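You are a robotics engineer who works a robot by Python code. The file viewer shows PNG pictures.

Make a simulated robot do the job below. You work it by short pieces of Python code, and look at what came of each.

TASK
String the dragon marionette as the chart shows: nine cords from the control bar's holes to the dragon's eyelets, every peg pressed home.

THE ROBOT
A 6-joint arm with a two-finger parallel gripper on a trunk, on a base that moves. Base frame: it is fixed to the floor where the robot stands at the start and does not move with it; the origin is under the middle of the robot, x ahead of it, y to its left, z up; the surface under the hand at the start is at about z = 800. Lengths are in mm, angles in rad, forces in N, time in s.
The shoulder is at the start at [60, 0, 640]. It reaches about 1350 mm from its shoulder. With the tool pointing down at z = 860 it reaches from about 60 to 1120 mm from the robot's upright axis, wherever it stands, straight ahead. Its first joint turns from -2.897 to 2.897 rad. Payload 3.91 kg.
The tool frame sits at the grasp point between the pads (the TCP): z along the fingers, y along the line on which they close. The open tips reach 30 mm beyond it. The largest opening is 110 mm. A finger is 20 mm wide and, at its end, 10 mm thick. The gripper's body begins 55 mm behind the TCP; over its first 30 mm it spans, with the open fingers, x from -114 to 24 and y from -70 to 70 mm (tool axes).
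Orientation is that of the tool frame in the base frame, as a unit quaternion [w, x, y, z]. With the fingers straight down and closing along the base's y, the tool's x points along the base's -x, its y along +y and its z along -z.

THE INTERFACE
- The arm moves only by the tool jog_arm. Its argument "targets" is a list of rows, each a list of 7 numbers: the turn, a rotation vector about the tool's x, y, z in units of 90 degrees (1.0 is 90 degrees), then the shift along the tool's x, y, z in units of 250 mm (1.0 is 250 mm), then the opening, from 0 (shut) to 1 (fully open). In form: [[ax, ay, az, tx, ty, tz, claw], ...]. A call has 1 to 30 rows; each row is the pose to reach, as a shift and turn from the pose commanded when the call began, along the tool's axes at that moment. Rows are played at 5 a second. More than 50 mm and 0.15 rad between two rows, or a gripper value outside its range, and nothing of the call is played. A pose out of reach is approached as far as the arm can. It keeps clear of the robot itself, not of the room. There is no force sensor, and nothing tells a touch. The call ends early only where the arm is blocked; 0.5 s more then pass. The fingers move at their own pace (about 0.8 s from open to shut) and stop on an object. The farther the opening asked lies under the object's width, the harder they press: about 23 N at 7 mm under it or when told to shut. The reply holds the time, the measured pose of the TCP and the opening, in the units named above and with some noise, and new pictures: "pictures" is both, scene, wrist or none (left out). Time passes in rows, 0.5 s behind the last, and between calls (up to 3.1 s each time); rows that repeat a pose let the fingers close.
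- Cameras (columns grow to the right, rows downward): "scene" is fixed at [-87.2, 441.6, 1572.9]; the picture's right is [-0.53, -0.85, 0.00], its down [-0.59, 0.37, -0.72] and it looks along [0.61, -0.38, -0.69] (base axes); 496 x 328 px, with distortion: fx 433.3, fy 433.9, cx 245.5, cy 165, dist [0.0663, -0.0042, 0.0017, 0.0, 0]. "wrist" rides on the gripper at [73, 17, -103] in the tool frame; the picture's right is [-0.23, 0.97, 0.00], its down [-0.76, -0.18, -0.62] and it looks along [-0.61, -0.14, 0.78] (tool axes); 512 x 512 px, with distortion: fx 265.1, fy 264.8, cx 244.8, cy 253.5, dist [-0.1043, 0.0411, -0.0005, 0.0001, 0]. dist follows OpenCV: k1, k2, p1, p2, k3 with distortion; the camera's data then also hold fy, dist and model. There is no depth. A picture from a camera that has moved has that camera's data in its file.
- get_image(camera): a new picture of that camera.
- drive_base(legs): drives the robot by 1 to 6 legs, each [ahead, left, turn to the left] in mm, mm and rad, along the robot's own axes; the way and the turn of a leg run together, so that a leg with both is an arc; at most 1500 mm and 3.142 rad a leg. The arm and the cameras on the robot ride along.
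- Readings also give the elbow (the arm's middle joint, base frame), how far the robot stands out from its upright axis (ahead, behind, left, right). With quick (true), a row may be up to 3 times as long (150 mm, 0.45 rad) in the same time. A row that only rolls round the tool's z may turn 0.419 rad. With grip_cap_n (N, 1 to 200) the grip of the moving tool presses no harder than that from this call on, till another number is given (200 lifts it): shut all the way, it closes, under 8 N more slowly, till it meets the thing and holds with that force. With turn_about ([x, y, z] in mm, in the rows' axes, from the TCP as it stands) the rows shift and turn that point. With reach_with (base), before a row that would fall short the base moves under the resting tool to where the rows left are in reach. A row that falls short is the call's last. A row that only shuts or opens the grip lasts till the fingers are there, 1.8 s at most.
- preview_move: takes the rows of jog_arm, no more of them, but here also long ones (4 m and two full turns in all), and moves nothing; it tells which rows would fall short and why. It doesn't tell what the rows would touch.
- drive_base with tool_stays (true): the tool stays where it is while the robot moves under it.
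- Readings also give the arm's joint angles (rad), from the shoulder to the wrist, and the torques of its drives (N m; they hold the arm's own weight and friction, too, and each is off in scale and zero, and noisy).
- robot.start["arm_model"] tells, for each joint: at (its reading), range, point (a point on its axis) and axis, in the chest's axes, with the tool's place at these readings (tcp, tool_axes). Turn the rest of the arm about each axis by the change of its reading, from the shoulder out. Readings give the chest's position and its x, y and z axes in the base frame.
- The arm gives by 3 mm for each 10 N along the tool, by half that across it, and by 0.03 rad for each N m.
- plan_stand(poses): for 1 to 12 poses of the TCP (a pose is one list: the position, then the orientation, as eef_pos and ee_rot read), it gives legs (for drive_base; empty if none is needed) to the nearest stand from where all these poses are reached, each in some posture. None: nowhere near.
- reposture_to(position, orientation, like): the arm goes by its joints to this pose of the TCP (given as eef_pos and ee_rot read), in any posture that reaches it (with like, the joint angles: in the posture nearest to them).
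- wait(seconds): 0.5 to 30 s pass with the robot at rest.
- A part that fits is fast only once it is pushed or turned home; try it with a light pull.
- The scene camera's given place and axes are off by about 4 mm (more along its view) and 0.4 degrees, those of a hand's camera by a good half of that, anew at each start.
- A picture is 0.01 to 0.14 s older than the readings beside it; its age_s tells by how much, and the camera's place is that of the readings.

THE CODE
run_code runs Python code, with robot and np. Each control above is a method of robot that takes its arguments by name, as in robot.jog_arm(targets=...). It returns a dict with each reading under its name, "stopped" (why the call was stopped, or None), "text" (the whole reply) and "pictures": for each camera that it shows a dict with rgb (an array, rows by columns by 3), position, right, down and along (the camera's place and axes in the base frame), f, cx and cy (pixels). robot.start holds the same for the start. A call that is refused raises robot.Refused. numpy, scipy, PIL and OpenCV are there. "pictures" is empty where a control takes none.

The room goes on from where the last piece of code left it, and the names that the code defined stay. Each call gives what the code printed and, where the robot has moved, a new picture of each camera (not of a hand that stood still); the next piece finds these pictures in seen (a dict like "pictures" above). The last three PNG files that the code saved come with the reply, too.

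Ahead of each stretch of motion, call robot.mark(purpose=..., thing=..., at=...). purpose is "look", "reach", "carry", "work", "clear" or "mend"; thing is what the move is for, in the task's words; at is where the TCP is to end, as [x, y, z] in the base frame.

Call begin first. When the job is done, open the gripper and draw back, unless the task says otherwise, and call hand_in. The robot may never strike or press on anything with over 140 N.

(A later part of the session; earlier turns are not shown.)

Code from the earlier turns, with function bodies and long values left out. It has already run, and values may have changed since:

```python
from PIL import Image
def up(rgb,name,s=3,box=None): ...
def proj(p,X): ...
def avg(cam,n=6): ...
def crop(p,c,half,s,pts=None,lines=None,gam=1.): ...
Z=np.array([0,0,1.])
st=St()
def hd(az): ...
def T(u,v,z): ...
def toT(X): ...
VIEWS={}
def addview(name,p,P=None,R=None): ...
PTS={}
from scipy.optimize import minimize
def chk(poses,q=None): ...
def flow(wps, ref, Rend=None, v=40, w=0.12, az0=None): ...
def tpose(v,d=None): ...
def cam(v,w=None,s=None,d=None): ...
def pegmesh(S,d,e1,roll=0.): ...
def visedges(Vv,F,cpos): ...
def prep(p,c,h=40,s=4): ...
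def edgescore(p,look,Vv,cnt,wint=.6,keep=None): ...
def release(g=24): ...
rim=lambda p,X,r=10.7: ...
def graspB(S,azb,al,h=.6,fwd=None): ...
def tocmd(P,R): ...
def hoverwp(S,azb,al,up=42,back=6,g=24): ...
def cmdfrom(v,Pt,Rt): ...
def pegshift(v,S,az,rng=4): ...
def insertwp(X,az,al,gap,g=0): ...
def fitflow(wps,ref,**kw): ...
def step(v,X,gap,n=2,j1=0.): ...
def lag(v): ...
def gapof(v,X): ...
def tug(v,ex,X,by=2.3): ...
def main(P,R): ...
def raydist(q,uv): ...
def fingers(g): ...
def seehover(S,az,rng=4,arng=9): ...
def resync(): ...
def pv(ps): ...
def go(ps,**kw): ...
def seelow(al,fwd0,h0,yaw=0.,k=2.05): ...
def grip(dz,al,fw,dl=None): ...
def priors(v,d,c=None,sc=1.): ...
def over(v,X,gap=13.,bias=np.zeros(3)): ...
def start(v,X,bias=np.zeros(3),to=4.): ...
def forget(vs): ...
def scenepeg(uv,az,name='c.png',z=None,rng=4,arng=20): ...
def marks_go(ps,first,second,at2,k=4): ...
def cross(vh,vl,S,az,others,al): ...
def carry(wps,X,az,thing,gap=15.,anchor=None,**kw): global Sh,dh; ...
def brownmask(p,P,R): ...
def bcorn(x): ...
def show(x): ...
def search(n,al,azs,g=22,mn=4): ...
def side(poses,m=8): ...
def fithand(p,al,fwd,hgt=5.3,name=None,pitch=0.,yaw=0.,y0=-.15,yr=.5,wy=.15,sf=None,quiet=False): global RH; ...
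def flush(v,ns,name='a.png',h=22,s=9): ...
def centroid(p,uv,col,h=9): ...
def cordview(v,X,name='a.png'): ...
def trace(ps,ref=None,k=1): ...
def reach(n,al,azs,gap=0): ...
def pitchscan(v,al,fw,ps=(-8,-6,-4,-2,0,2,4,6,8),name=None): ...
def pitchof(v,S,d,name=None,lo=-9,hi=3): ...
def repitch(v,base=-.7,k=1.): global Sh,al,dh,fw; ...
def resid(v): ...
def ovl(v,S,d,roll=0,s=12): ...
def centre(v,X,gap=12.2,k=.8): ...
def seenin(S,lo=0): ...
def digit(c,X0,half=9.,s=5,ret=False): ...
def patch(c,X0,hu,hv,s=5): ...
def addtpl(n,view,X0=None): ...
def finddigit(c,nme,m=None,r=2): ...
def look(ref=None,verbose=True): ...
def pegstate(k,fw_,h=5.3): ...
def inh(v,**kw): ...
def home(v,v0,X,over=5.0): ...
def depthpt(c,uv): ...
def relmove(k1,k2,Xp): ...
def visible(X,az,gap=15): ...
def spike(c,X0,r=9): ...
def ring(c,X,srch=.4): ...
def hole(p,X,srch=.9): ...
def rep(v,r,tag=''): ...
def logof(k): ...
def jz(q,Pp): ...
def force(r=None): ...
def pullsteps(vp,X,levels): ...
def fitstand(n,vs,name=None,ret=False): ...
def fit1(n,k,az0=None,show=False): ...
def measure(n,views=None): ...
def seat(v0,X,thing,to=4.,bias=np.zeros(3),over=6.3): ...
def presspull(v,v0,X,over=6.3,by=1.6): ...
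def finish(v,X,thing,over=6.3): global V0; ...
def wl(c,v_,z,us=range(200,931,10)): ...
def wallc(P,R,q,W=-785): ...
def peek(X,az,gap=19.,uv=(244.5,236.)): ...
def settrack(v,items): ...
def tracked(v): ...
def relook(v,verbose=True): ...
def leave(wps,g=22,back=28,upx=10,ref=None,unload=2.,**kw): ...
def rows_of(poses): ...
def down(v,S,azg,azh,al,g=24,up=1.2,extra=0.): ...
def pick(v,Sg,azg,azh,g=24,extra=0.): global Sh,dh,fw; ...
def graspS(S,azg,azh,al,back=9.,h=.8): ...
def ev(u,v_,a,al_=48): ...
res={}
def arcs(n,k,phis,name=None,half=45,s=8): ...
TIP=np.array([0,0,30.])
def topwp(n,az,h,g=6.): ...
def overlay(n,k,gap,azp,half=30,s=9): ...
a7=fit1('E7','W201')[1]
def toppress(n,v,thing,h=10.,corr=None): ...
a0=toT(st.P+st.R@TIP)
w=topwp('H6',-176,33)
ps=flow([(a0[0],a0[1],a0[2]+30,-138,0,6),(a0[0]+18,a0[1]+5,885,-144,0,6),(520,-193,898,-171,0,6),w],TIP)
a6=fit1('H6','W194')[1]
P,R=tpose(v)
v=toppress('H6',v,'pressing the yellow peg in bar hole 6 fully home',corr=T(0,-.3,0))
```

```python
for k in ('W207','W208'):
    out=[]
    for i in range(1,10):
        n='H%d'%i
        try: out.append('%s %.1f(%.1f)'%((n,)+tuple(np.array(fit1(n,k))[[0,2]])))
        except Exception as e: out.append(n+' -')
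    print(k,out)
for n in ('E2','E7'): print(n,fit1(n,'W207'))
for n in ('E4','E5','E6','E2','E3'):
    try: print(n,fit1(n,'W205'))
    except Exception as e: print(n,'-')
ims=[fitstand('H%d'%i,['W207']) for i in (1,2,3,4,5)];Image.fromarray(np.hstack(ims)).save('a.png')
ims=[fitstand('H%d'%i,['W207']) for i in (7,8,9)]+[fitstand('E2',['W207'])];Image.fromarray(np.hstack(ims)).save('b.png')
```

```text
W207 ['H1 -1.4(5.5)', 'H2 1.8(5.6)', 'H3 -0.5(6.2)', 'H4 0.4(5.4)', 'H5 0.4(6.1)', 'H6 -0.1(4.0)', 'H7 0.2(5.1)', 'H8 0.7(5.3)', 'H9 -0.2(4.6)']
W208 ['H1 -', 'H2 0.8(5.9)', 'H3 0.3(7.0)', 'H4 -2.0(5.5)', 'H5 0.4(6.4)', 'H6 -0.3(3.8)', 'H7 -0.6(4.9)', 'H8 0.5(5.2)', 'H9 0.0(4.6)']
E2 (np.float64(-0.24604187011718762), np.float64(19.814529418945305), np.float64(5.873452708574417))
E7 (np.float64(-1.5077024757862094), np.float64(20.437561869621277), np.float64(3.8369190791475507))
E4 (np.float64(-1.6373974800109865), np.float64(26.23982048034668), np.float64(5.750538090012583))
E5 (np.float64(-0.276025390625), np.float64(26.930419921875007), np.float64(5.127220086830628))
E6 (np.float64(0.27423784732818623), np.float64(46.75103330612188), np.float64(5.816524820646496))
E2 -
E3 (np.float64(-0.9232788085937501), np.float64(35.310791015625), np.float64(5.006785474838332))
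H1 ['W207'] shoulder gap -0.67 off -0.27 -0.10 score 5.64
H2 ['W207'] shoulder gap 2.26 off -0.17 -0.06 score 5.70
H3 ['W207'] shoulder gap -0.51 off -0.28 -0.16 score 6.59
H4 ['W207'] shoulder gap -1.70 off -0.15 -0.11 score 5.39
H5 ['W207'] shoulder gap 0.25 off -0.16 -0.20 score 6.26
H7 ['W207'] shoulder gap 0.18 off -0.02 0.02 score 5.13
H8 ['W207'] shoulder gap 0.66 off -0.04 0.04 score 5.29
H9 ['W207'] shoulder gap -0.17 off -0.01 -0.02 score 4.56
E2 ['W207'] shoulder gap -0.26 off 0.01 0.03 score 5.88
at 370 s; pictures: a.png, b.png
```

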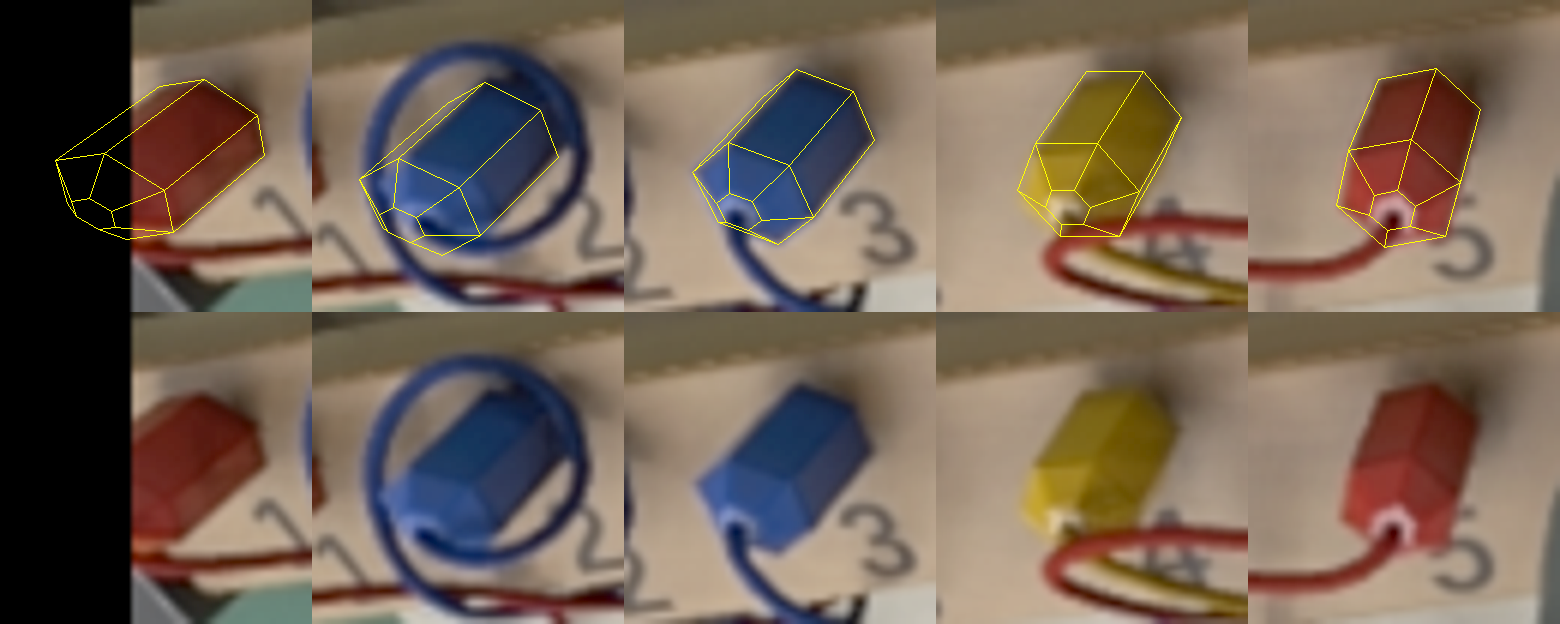

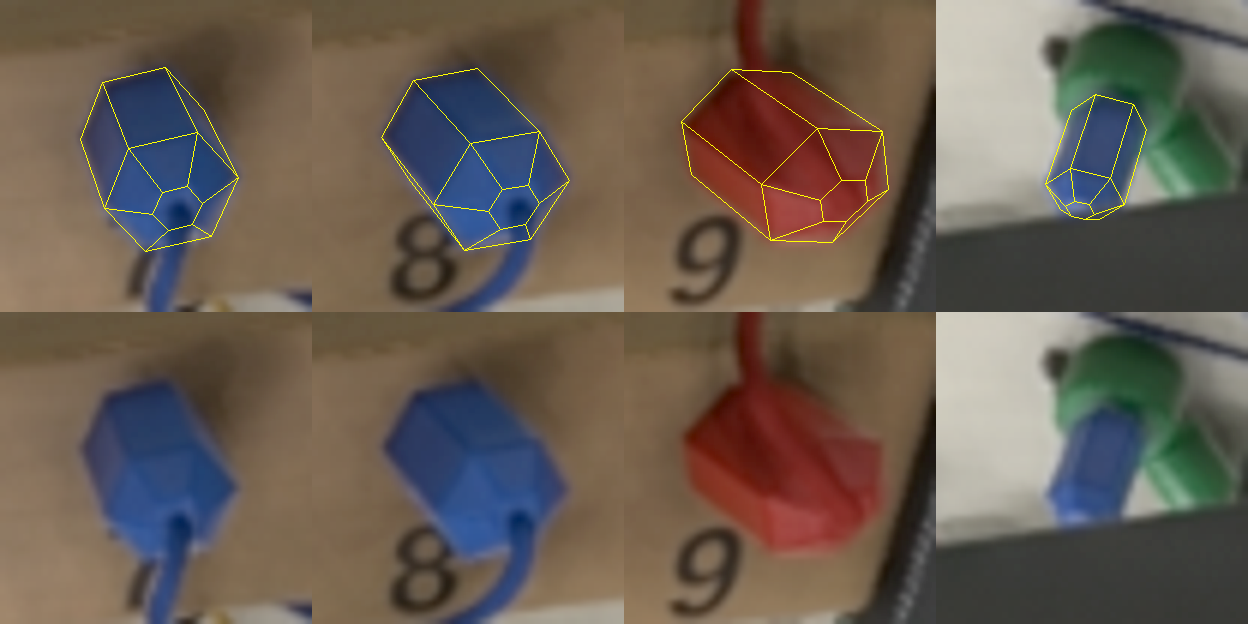

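```python
rows=[]
for k in ('W207','W208'):
    c=cam(k);ims=[]
    for i in (2,3,4,5):
        n='H%d'%i;t=proj(c,PTS[n]+Z*20.5)
        im,o=crop(c,proj(c,PTS[n]+Z*14),(16,16),12,pts=[proj(c,PTS[n]+Z*z) for z in (18.5,20.5,22.5)],gam=.6);ims.append(im)
    rows.append(np.hstack(ims))
Image.fromarray(np.vstack(rows)).save('a.png')
# masked fit: blue silhouette of H2 without the cord-side edges, camera refined on H3
def fitfree(n,k,az0,z0=0.):
    Xp=PTS[n];c=cam(k);l=prep(c,proj(c,Xp+Z*9),h=64);vd=(Xp-c['position'])*[1,1,0];vd/=np.linalg.norm(vd);sd=np.cross(Z,vd)
    mesh=lambda x:pegmesh(Xp+Z*x[0]+sd*x[2],-Z,hd(x[1]*10))
    def sc(x):
        Vv,F=mesh(x);Wt,gr=edgescore(c,l,Vv,visedges(Vv,F,c['position']),wint=1.);return -(Wt*np.sqrt(gr+3)).sum()/Wt.sum()
    out=[]
    for z in np.arange(-2,3.1,.5):
        b=minimize(lambda y:sc([z,*y]),[az0/10,0],method='Nelder-Mead',options=dict(maxfev=40,initial_simplex=[[az0/10,0],[az0/10+.4,0],[az0/10,.4]]));out.append(-b.fun)
    return np.round(out,2)
print(np.arange(-2,3.1,.5))
for k in ('W207','W208'):
    for n in ('H2','H3','H4','H5'): print(k,n,fitfree(n,k,fit1(n,k)[1]))
```

```text
[-2.  -1.5 -1.  -0.5  0.   0.5  1.   1.5  2.   2.5  3. ]
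W207 H2 [5.53 5.56 5.54 5.76 6.34 6.4  5.96 5.48 5.8  5.86 5.92]
W207 H3 [5.76 6.09 6.34 6.48 6.42 6.12 5.84 5.67 5.52 5.36 5.23]
W207 H4 [5.33 5.4  5.36 5.37 5.45 5.44 5.38 5.24 5.   4.82 4.8 ]
W207 H5 [5.31 5.44 5.61 5.82 5.92 5.94 5.9  5.76 5.58 5.35 5.15]
W208 H2 [5.71 5.67 5.66 5.66 5.87 6.02 6.13 6.02 5.91 5.88 5.83]
W208 H3 [5.62 5.74 6.   6.31 6.58 6.65 6.33 5.94 5.76 5.62 5.48]
W208 H4 [5.26 5.29 5.33 5.27 5.17 5.26 5.3  5.15 5.08 4.89 4.77]
W208 H5 [5.28 5.35 5.52 5.76 5.99 6.05 6.05 5.97 5.71 5.42 5.16]
at 370 s; pictures: a.png
```

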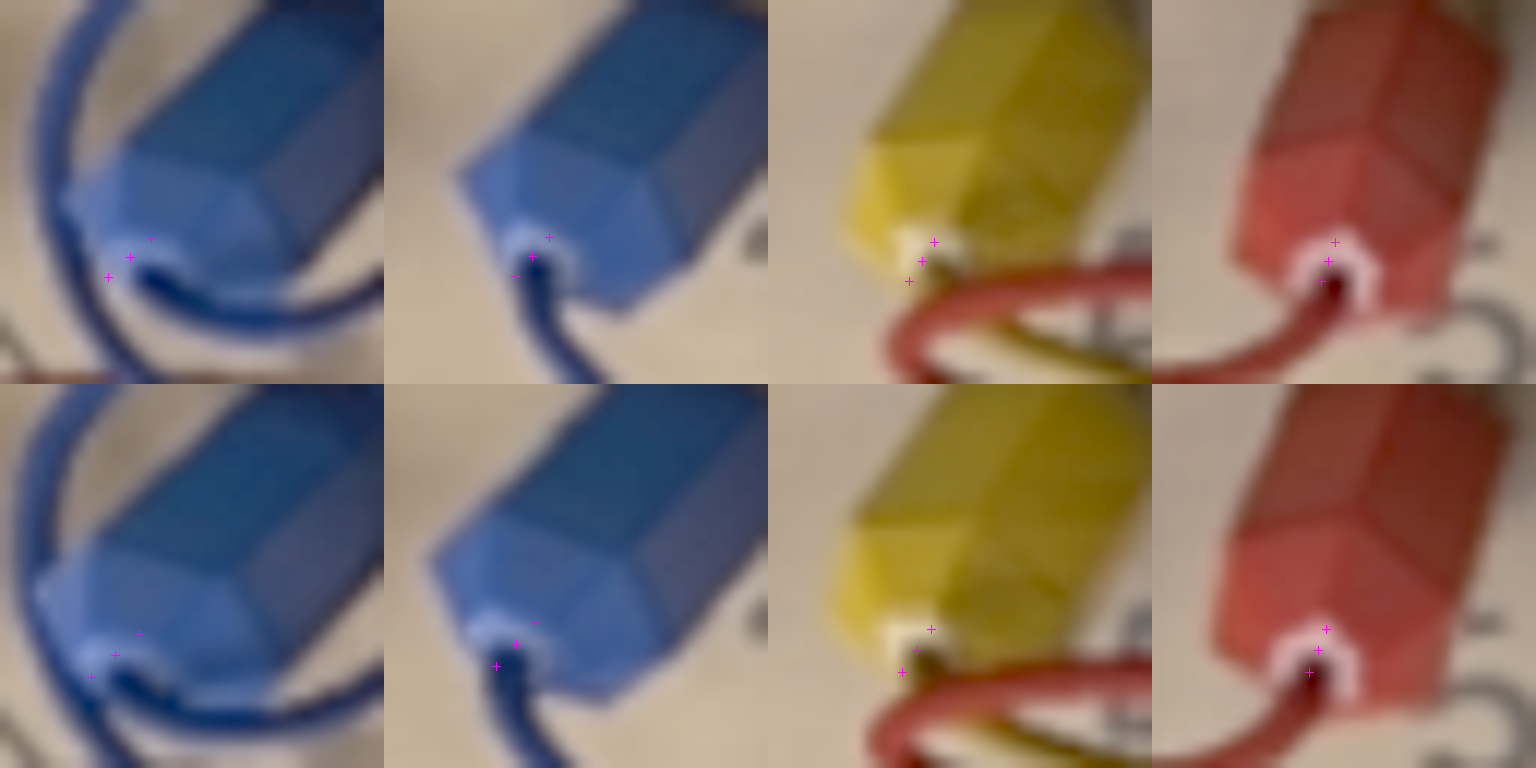

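```python
addview('Sx',avg('scene',16));print('E9',fit1('E9','Sx'));
for n in ('E3','E7','E8','E1','H1','H2','H3'): print(n,fit1(n,'Sx'),res[n])
cs=cam('Sx')
Image.fromarray(np.hstack([arcs('H2','W207',(-135,-90,-45),s=8,half=33),arcs('H2','Sx',(-135,-90,-45),s=16,half=17)[:528,:528],crop(cs,proj(cs,PTS['E9']+Z*10),(16,16),16,pts=[proj(cs,PTS['E9']+Z*z) for z in (0,20.5)],gam=.7)[0][:528].repeat(1,0).tolist() and np.pad(crop(cs,proj(cs,PTS['E9']+Z*10),(16,16),16,pts=[proj(cs,PTS['E9']+Z*z) for z in (0,20.5)],gam=.7)[0],((0,16),(0,0),(0,0)))])).save('a.png')
```

```text
E9 (np.float64(0.48518362045288105), np.float64(29.926142692565925), np.float64(7.268631455609779))
E3 (np.float64(0.021704864501953122), np.float64(32.76272964477539), np.float64(5.790869180163005)) (np.float64(0.018688201904296875), np.float64(35.85769271850586), np.float64(5.9662674882612725))
E7 (np.float64(0.4373687744140625), np.float64(35.63594055175781), np.float64(6.6170686904645155)) (np.float64(1.0707788467407227), np.float64(36.40492630004882), np.float64(6.6134058967300415))
E8 (np.float64(-0.4047210693359376), np.float64(42.37188720703125), np.float64(6.922950771758977)) (np.float64(-0.36181716918945306), np.float64(39.3874168395996), np.float64(6.949560593362273))
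E1 (np.float64(0.2260208129882813), np.float64(32.142242431640625), np.float64(6.498686383390893)) (np.float64(0.17355537414550776), np.float64(58.354957580566406), np.float64(6.4831220321918765))
H1 (np.float64(0.3275398254394531), np.float64(53.727493286132805), np.float64(6.6916927570576075)) (np.float64(0.3313564300537109), np.float64(53.73726654052733), np.float64(6.680797125857152))
H2 (np.float64(-0.0052239418029785215), np.float64(20.48900556564331), np.float64(6.063149416746318)) (np.float64(-0.38134765624999983), np.float64(16.669921875000004), np.float64(6.074306878856958))
H3 (np.float64(-0.4182914733886719), np.float64(7.674808502197266), np.float64(6.301350199503171)) (np.float64(-0.4067855834960937), np.float64(7.750648498535155), np.float64(6.324603376074699))
at 370 s; pictures: a.png
```

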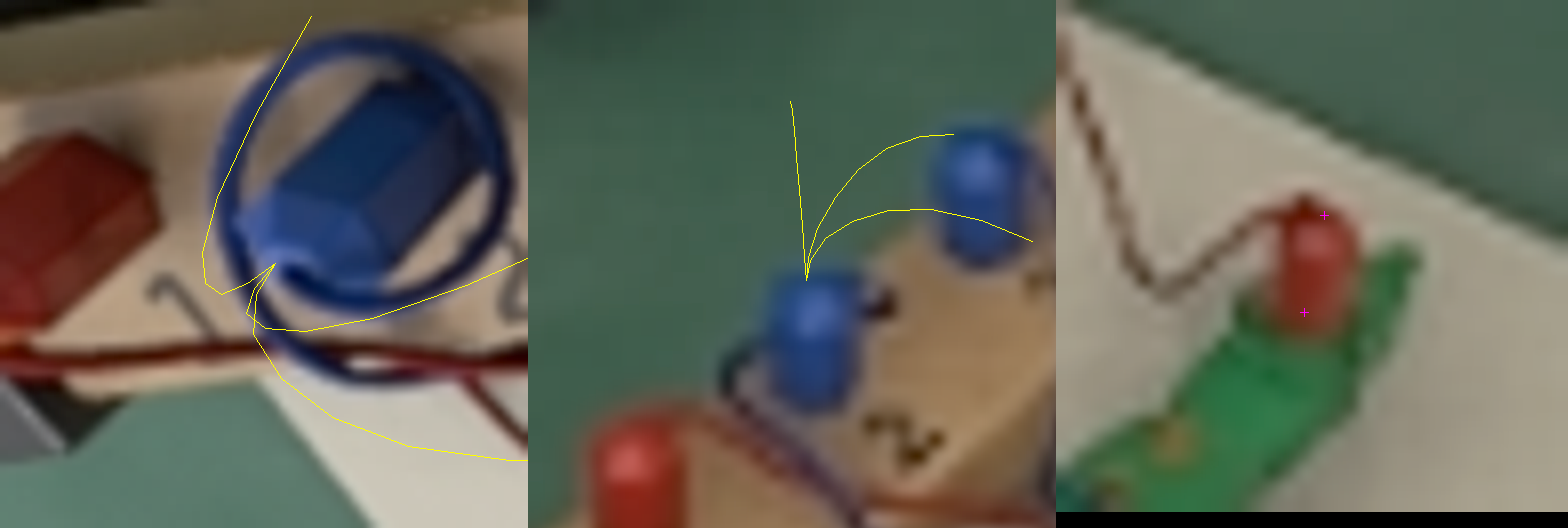

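```python
a0=toT(st.P+st.R@TIP);w=topwp('H2',-100,33)
ps=flow([(a0[0],a0[1],a0[2]+28,-176,0,6),(a0[0],a0[1]+22,899,-165,0,6),(w[0],w[1]-18,899,-109,0,6),w],TIP,w=.135)
print(chk(ps[2:]))
robot.mark(purpose='reach',thing='blue peg in bar hole 2, not surely home',at=(PTS['H2']+Z*50).tolist())
go(ps)
v=look();up(VIEWS[v]['rgb'],'a.png',2.6,(0,0,512,340))
a2_=fit1('H2','W208')[1];Image.fromarray(overlay('H2',v,.3,a2_)).save('b.png')
P,R=tpose(v);print(toT(P+R@TIP-PTS['H2']))
addview('Sx',avg('scene',16));print('H6 scene now',fit1('H6','Sx'),'before',res['H6'])
```

```text
n 11 q [-0.3  -0.16  2.04 -0.    1.27  1.7 ] margin 0.41 upperarm 150 maxdq 0.14 | body 91 box 101 brown 81 cam 144 flange 149 stalk 197 fing 11 arm 184
t 373.3 cmd [523.96 144.37 908.98] err [0.74 1.53 2.72] rot err deg [-0.15 -0.18  0.06] open 5.8
W209  rms 0.00 true-cmd [-0.32  1.16 -0.03] [-0.27 -0.11  0.08]
[ 0.09  1.05 32.97]
H6 scene now (np.float64(0.8298217773437502), np.float64(31.984130859375), np.float64(5.5531184302341625)) before (np.float64(1.445313262939453), np.float64(53.09120178222657), np.float64(6.202311560878611))
at 373 s; pictures: scene, wrist, a.png, b.png
```

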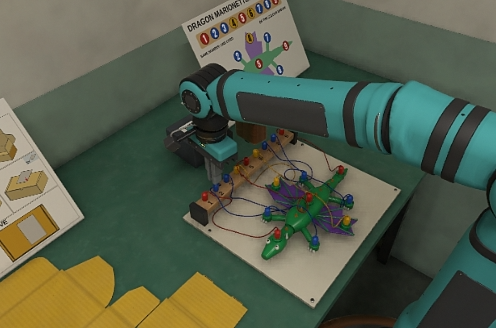

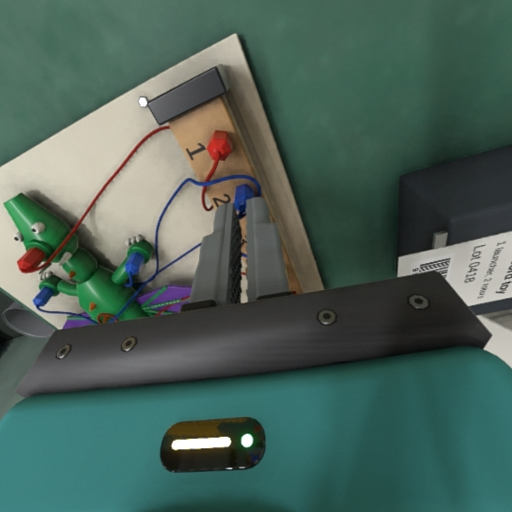

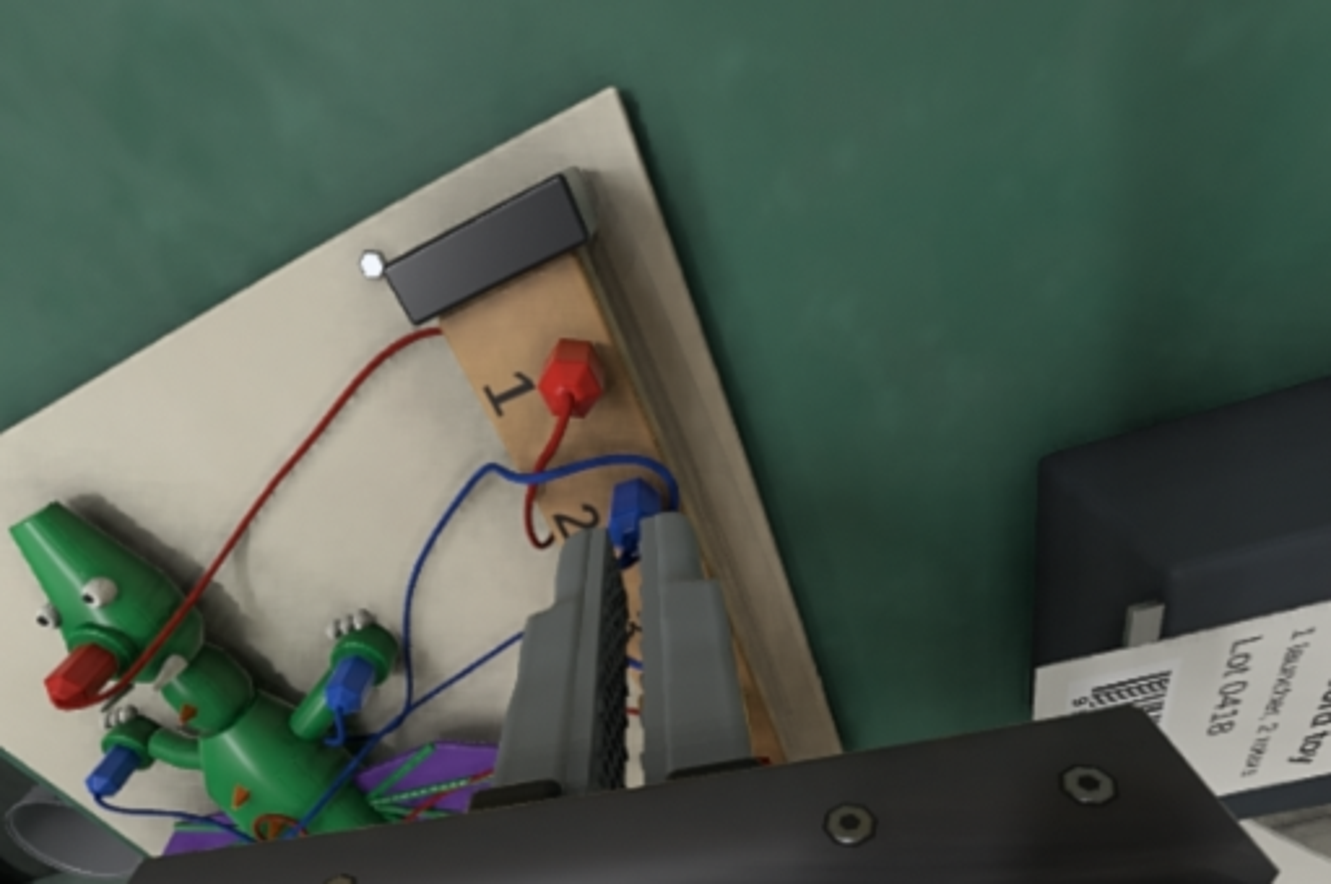

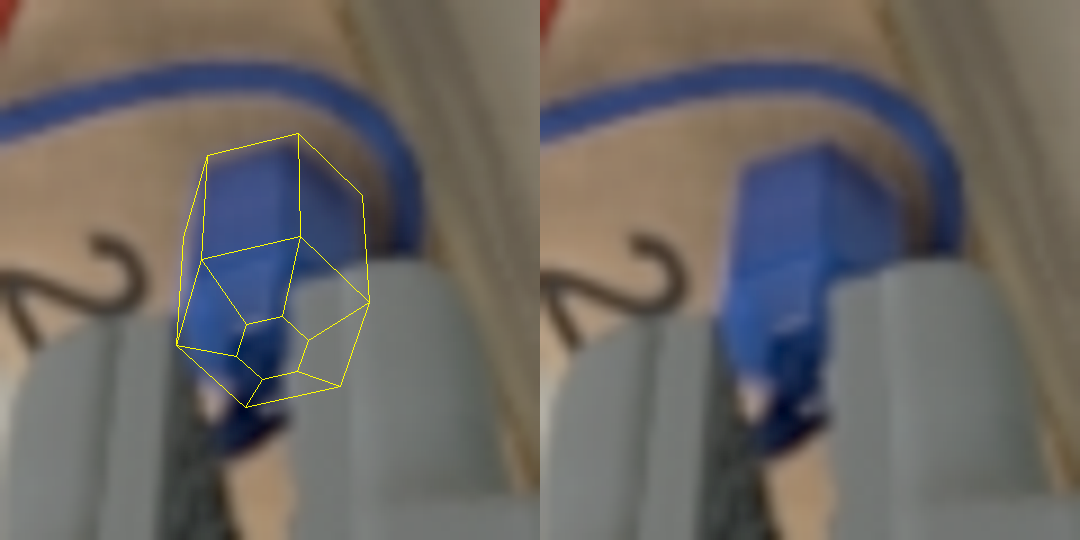

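```python
vh2=v;H2b=fit1('H2','Sx');SC2=VIEWS['Sx'].copy()
v=toppress('H2',v,'pressing the blue peg in bar hole 2 fully home',corr=T(-.3,0,0))
Image.fromarray(overlay('H2',v,0.0,a2_)).save('b.png')
for n in ('E1','E2','E3'): print(n,fit1(n,vh2))
```

```text
t 374.5 cmd [523.94 143.25 886.01] err [ 0.56  1.75 12.89] rot err deg [-0.06 -0.25  0.22] open 5.9
W210  rms 0.00 true-cmd [0.08 1.28 9.99] [-0.11 -0.21  0.13]
tip at [ 0.2   0.07 20.02] lag [ 0.23  1.2  10.  ] [0.91, -2.15, -1.27, -5.73, -0.73, 0.16, -0.29]
E1 (np.float64(0.7928359985351562), np.float64(10.994659423828123), np.float64(6.499827072233726))
E2 (np.float64(0.48193664550781246), np.float64(14.52008056640625), np.float64(4.875737758008323))
E3 (np.float64(-0.5206059455871583), np.float64(37.13068199157714), np.float64(7.185953909311835))
at 375 s; pictures: scene, wrist, b.png
```

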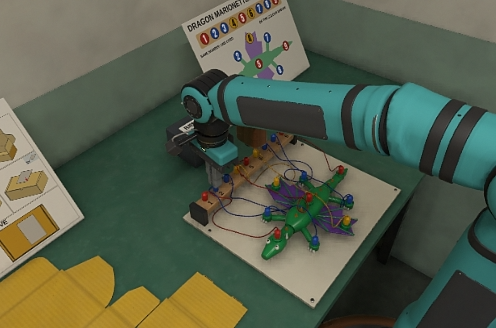

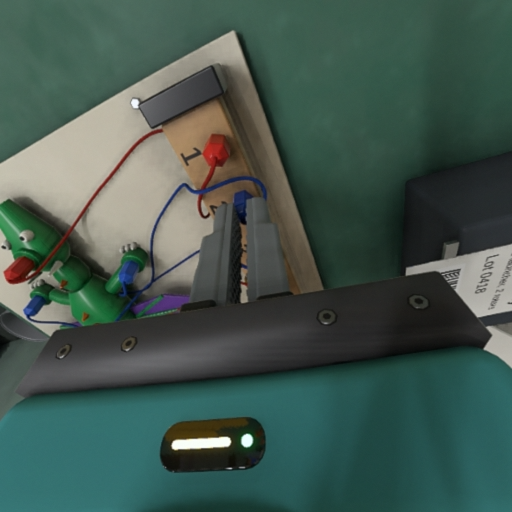

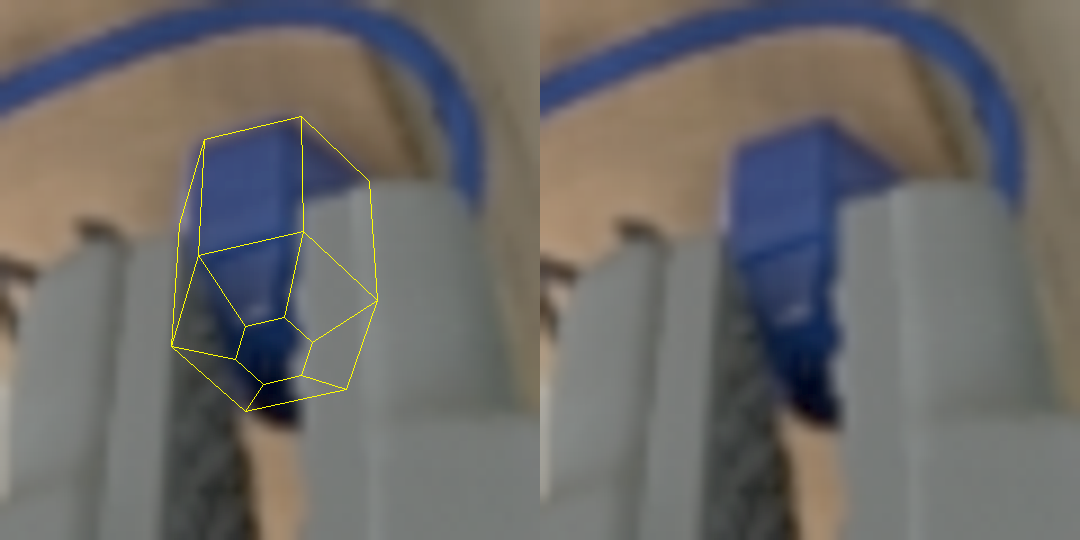

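```python
a0=toT(st.P+st.R@TIP)
ps=flow([(a0[0],a0[1],a0[2]+34,-100,0,6),(520,-85,945,-98,-6,30),(425,-345,990,-88,-30,110)],TIP,v=44)
print(chk(ps[2:]));print(side(ps[3:]))
robot.mark(purpose='clear',thing='the strung marionette',at=ps[-1][0].tolist())
go(ps)
v=look();Wn=avg('wrist',8);Sn=addview('Sx',avg('scene',16))
up(Wn['rgb'],'a.png',3,(0,0,512,330))
Image.fromarray(crop(VIEWS['Sx'],(290,205),(115,95),6,gam=.75)[0]).save('b.png')
for n in ['H%d'%i for i in range(1,10)]+['E%d'%i for i in range(1,10)]: print(n,'%.2f'%fit1(n,'Sx')[0],'%.2f'%res[n][0] if n in res else '')
```

```text
n 9 q [ 0.53 -0.02  1.75  0.32  1.83  0.68] margin 0.18 upperarm 138 maxdq 0.15 | body 147 box 156 brown 131 cam 198 flange 204 stalk 227 fing 68 arm 248
{'body': np.float64(161.24863183347202), 'box': np.float64(169.52187644104902), 'brown': np.float64(158.11932538532233), 'cam': np.float64(218.75939409602302), 'flange': np.float64(217.7395702862093), 'stalk': np.float64(237.95156587928363)}
t 377.8 cmd [ 521.63 -196.39 1015.98] err [ 0.77 -1.31  0.82] rot err deg [ 0.15 -0.21 -0.23] open 110.2
W211 D6 D8 rms 0.03 true-cmd [-0.47 -1.5  -0.33] [-0.   -0.17  0.01]
H1 0.32 0.33
H2 -0.78 -0.38
H3 -0.40 -0.41
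H4 1.16 1.04
H5 -0.52 -0.54
H6 0.78 1.45
H7 -0.89 -0.89
H8 0.21 0.21
H9 -0.23 -0.29
E1 0.20 0.17
E2 2.05 2.07
E3 0.01 0.02
E4 0.56 0.56
E5 0.15 -0.01
E6 -0.02 0.07
E7 0.61 1.07
E8 -0.35 -0.36
E9 0.50
at 378 s; pictures: scene, wrist, a.png, b.png
```

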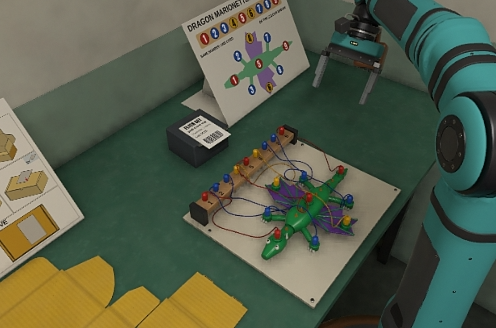

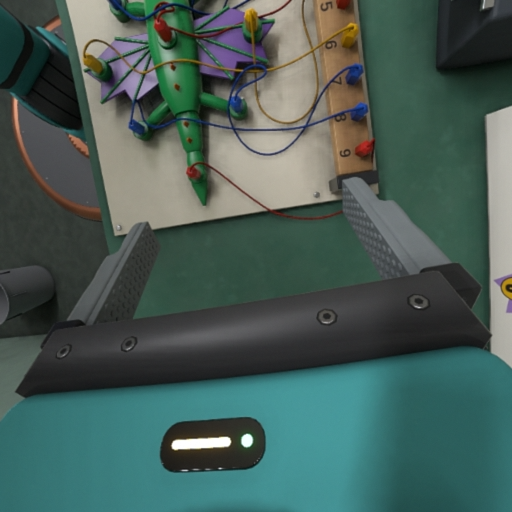

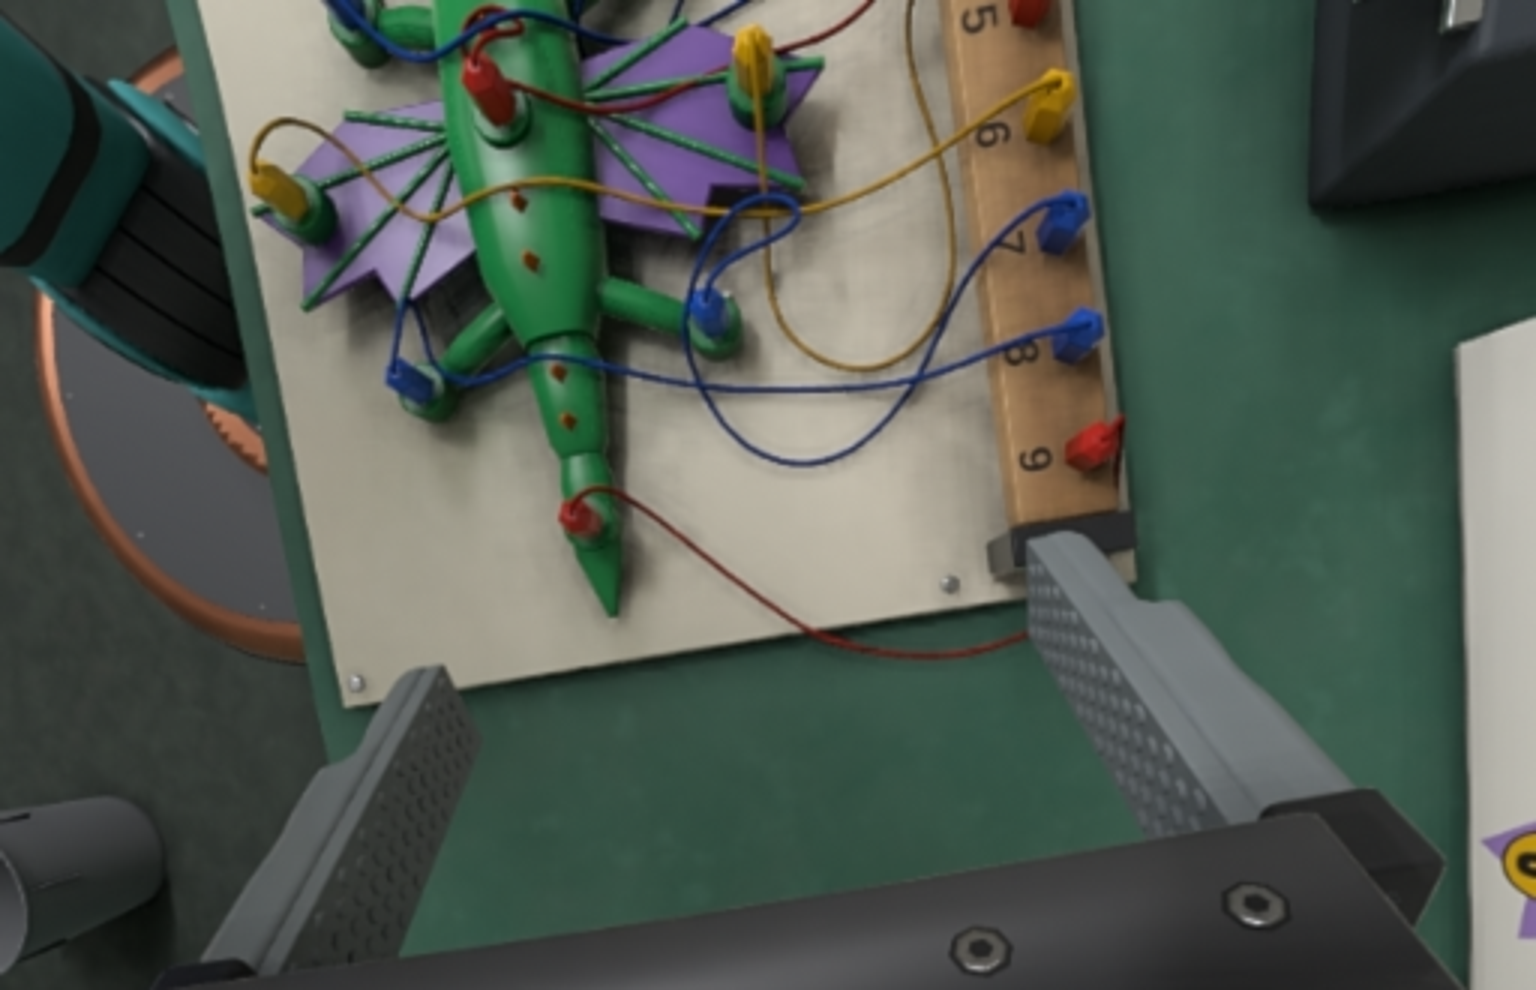

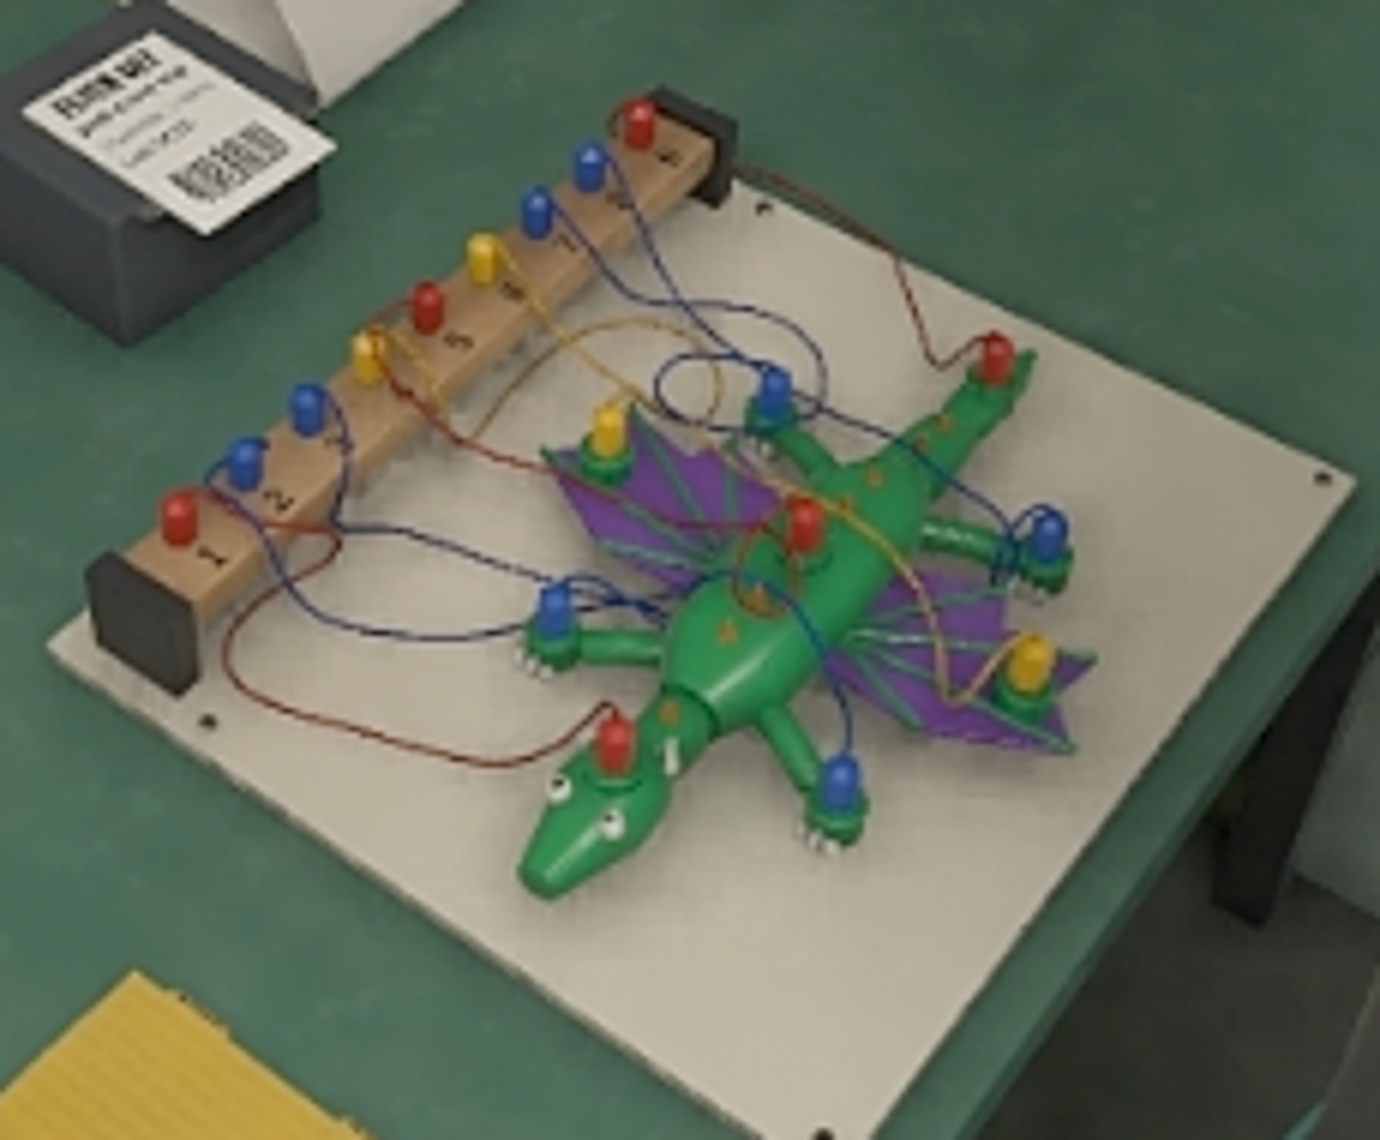

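```python
for n in ('H6','H7','H8','H9','E4','E5','E6','E7','E8'): print(n,np.round(fit1(n,'W211'),2))
Image.fromarray(crop(VIEWS['Sx'],(243,62),(72,62),9,gam=.85)[0]).save('a.png')
s0=robot.start['pictures']['scene']['rgb']
Image.fromarray(np.hstack([s0,VIEWS['Sx']['rgb'].astype(np.uint8)])).resize((1686,557),Image.BICUBIC).save('b.png')
```

```text
H6 [ 0.12 53.57  5.17]
H7 [-0.32 54.82  5.56]
H8 [-0.09 49.91  5.36]
H9 [ 0.67 49.2   5.19]
E4 [-0.76 32.05  5.75]
E5 [ 0.77 20.87  6.24]
E6 [ 0.1  47.09  6.07]
E7 [-0.56 22.32  5.41]
E8 [-0.89 36.75  6.58]
at 378 s; pictures: a.png, b.png
```

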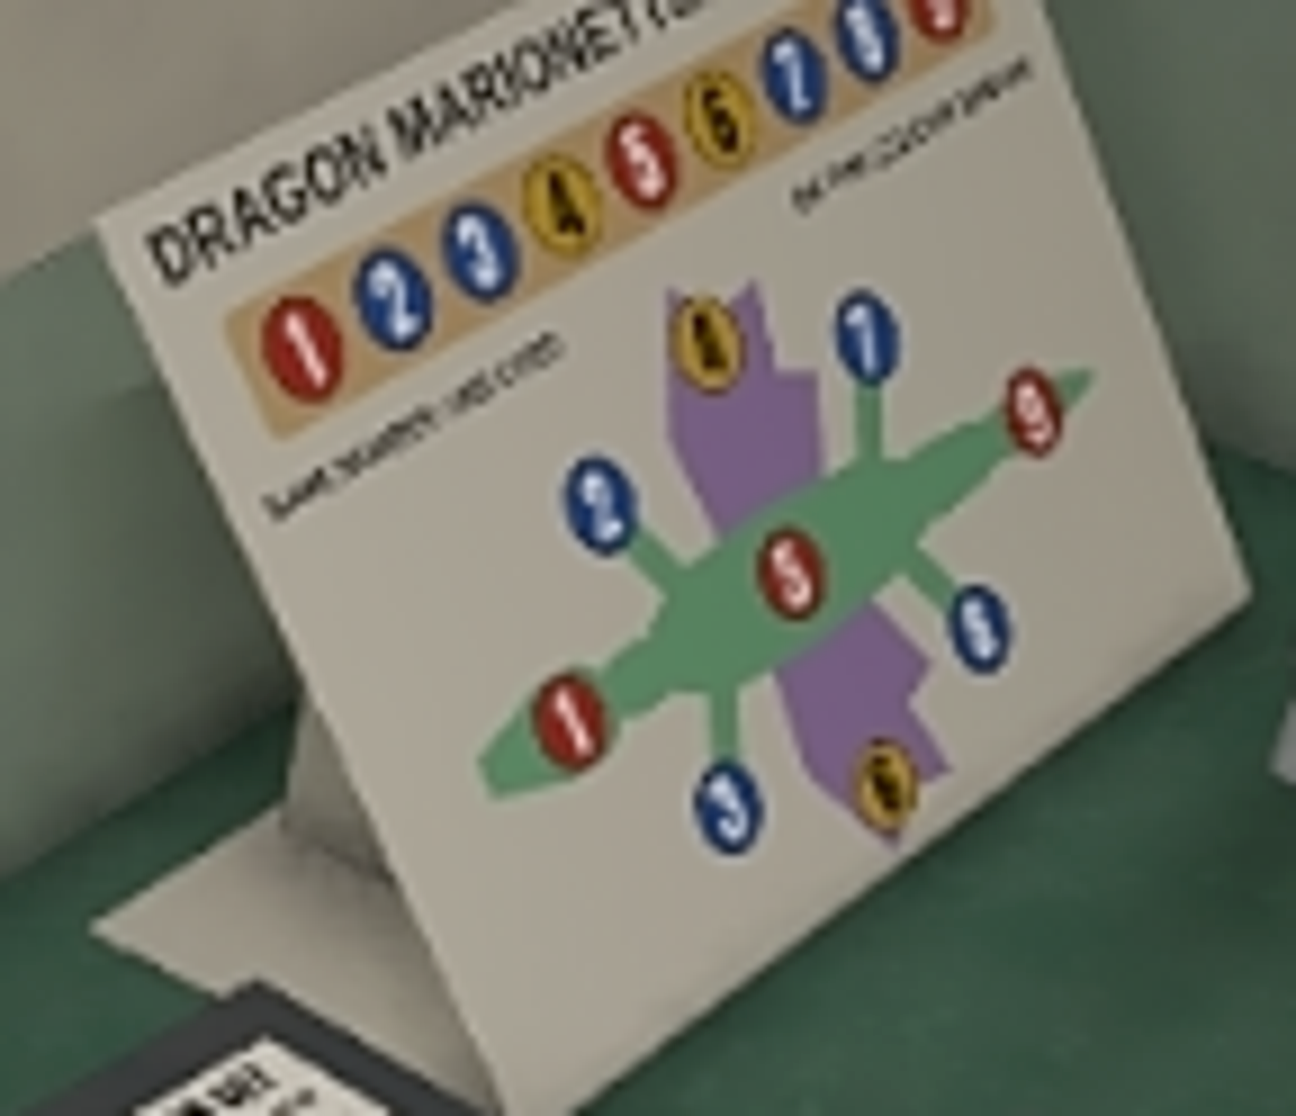

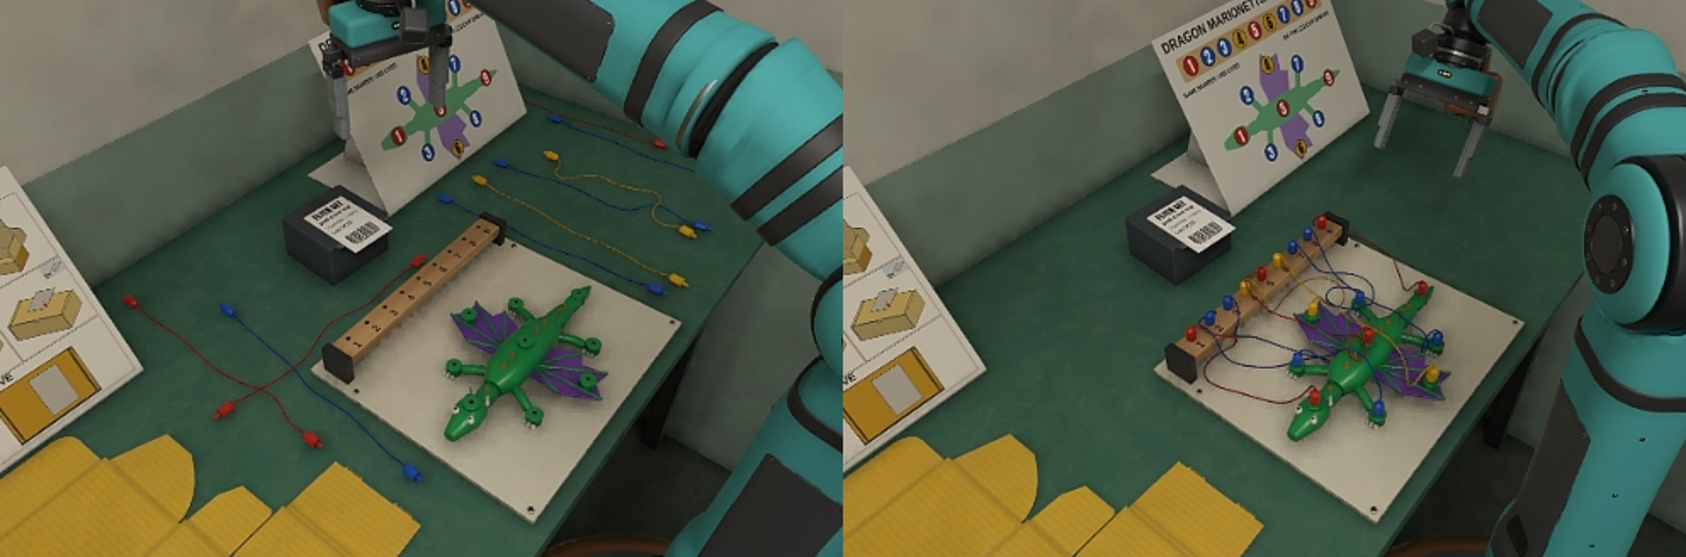

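Request:
hand_in()

```text
Handed in.
```

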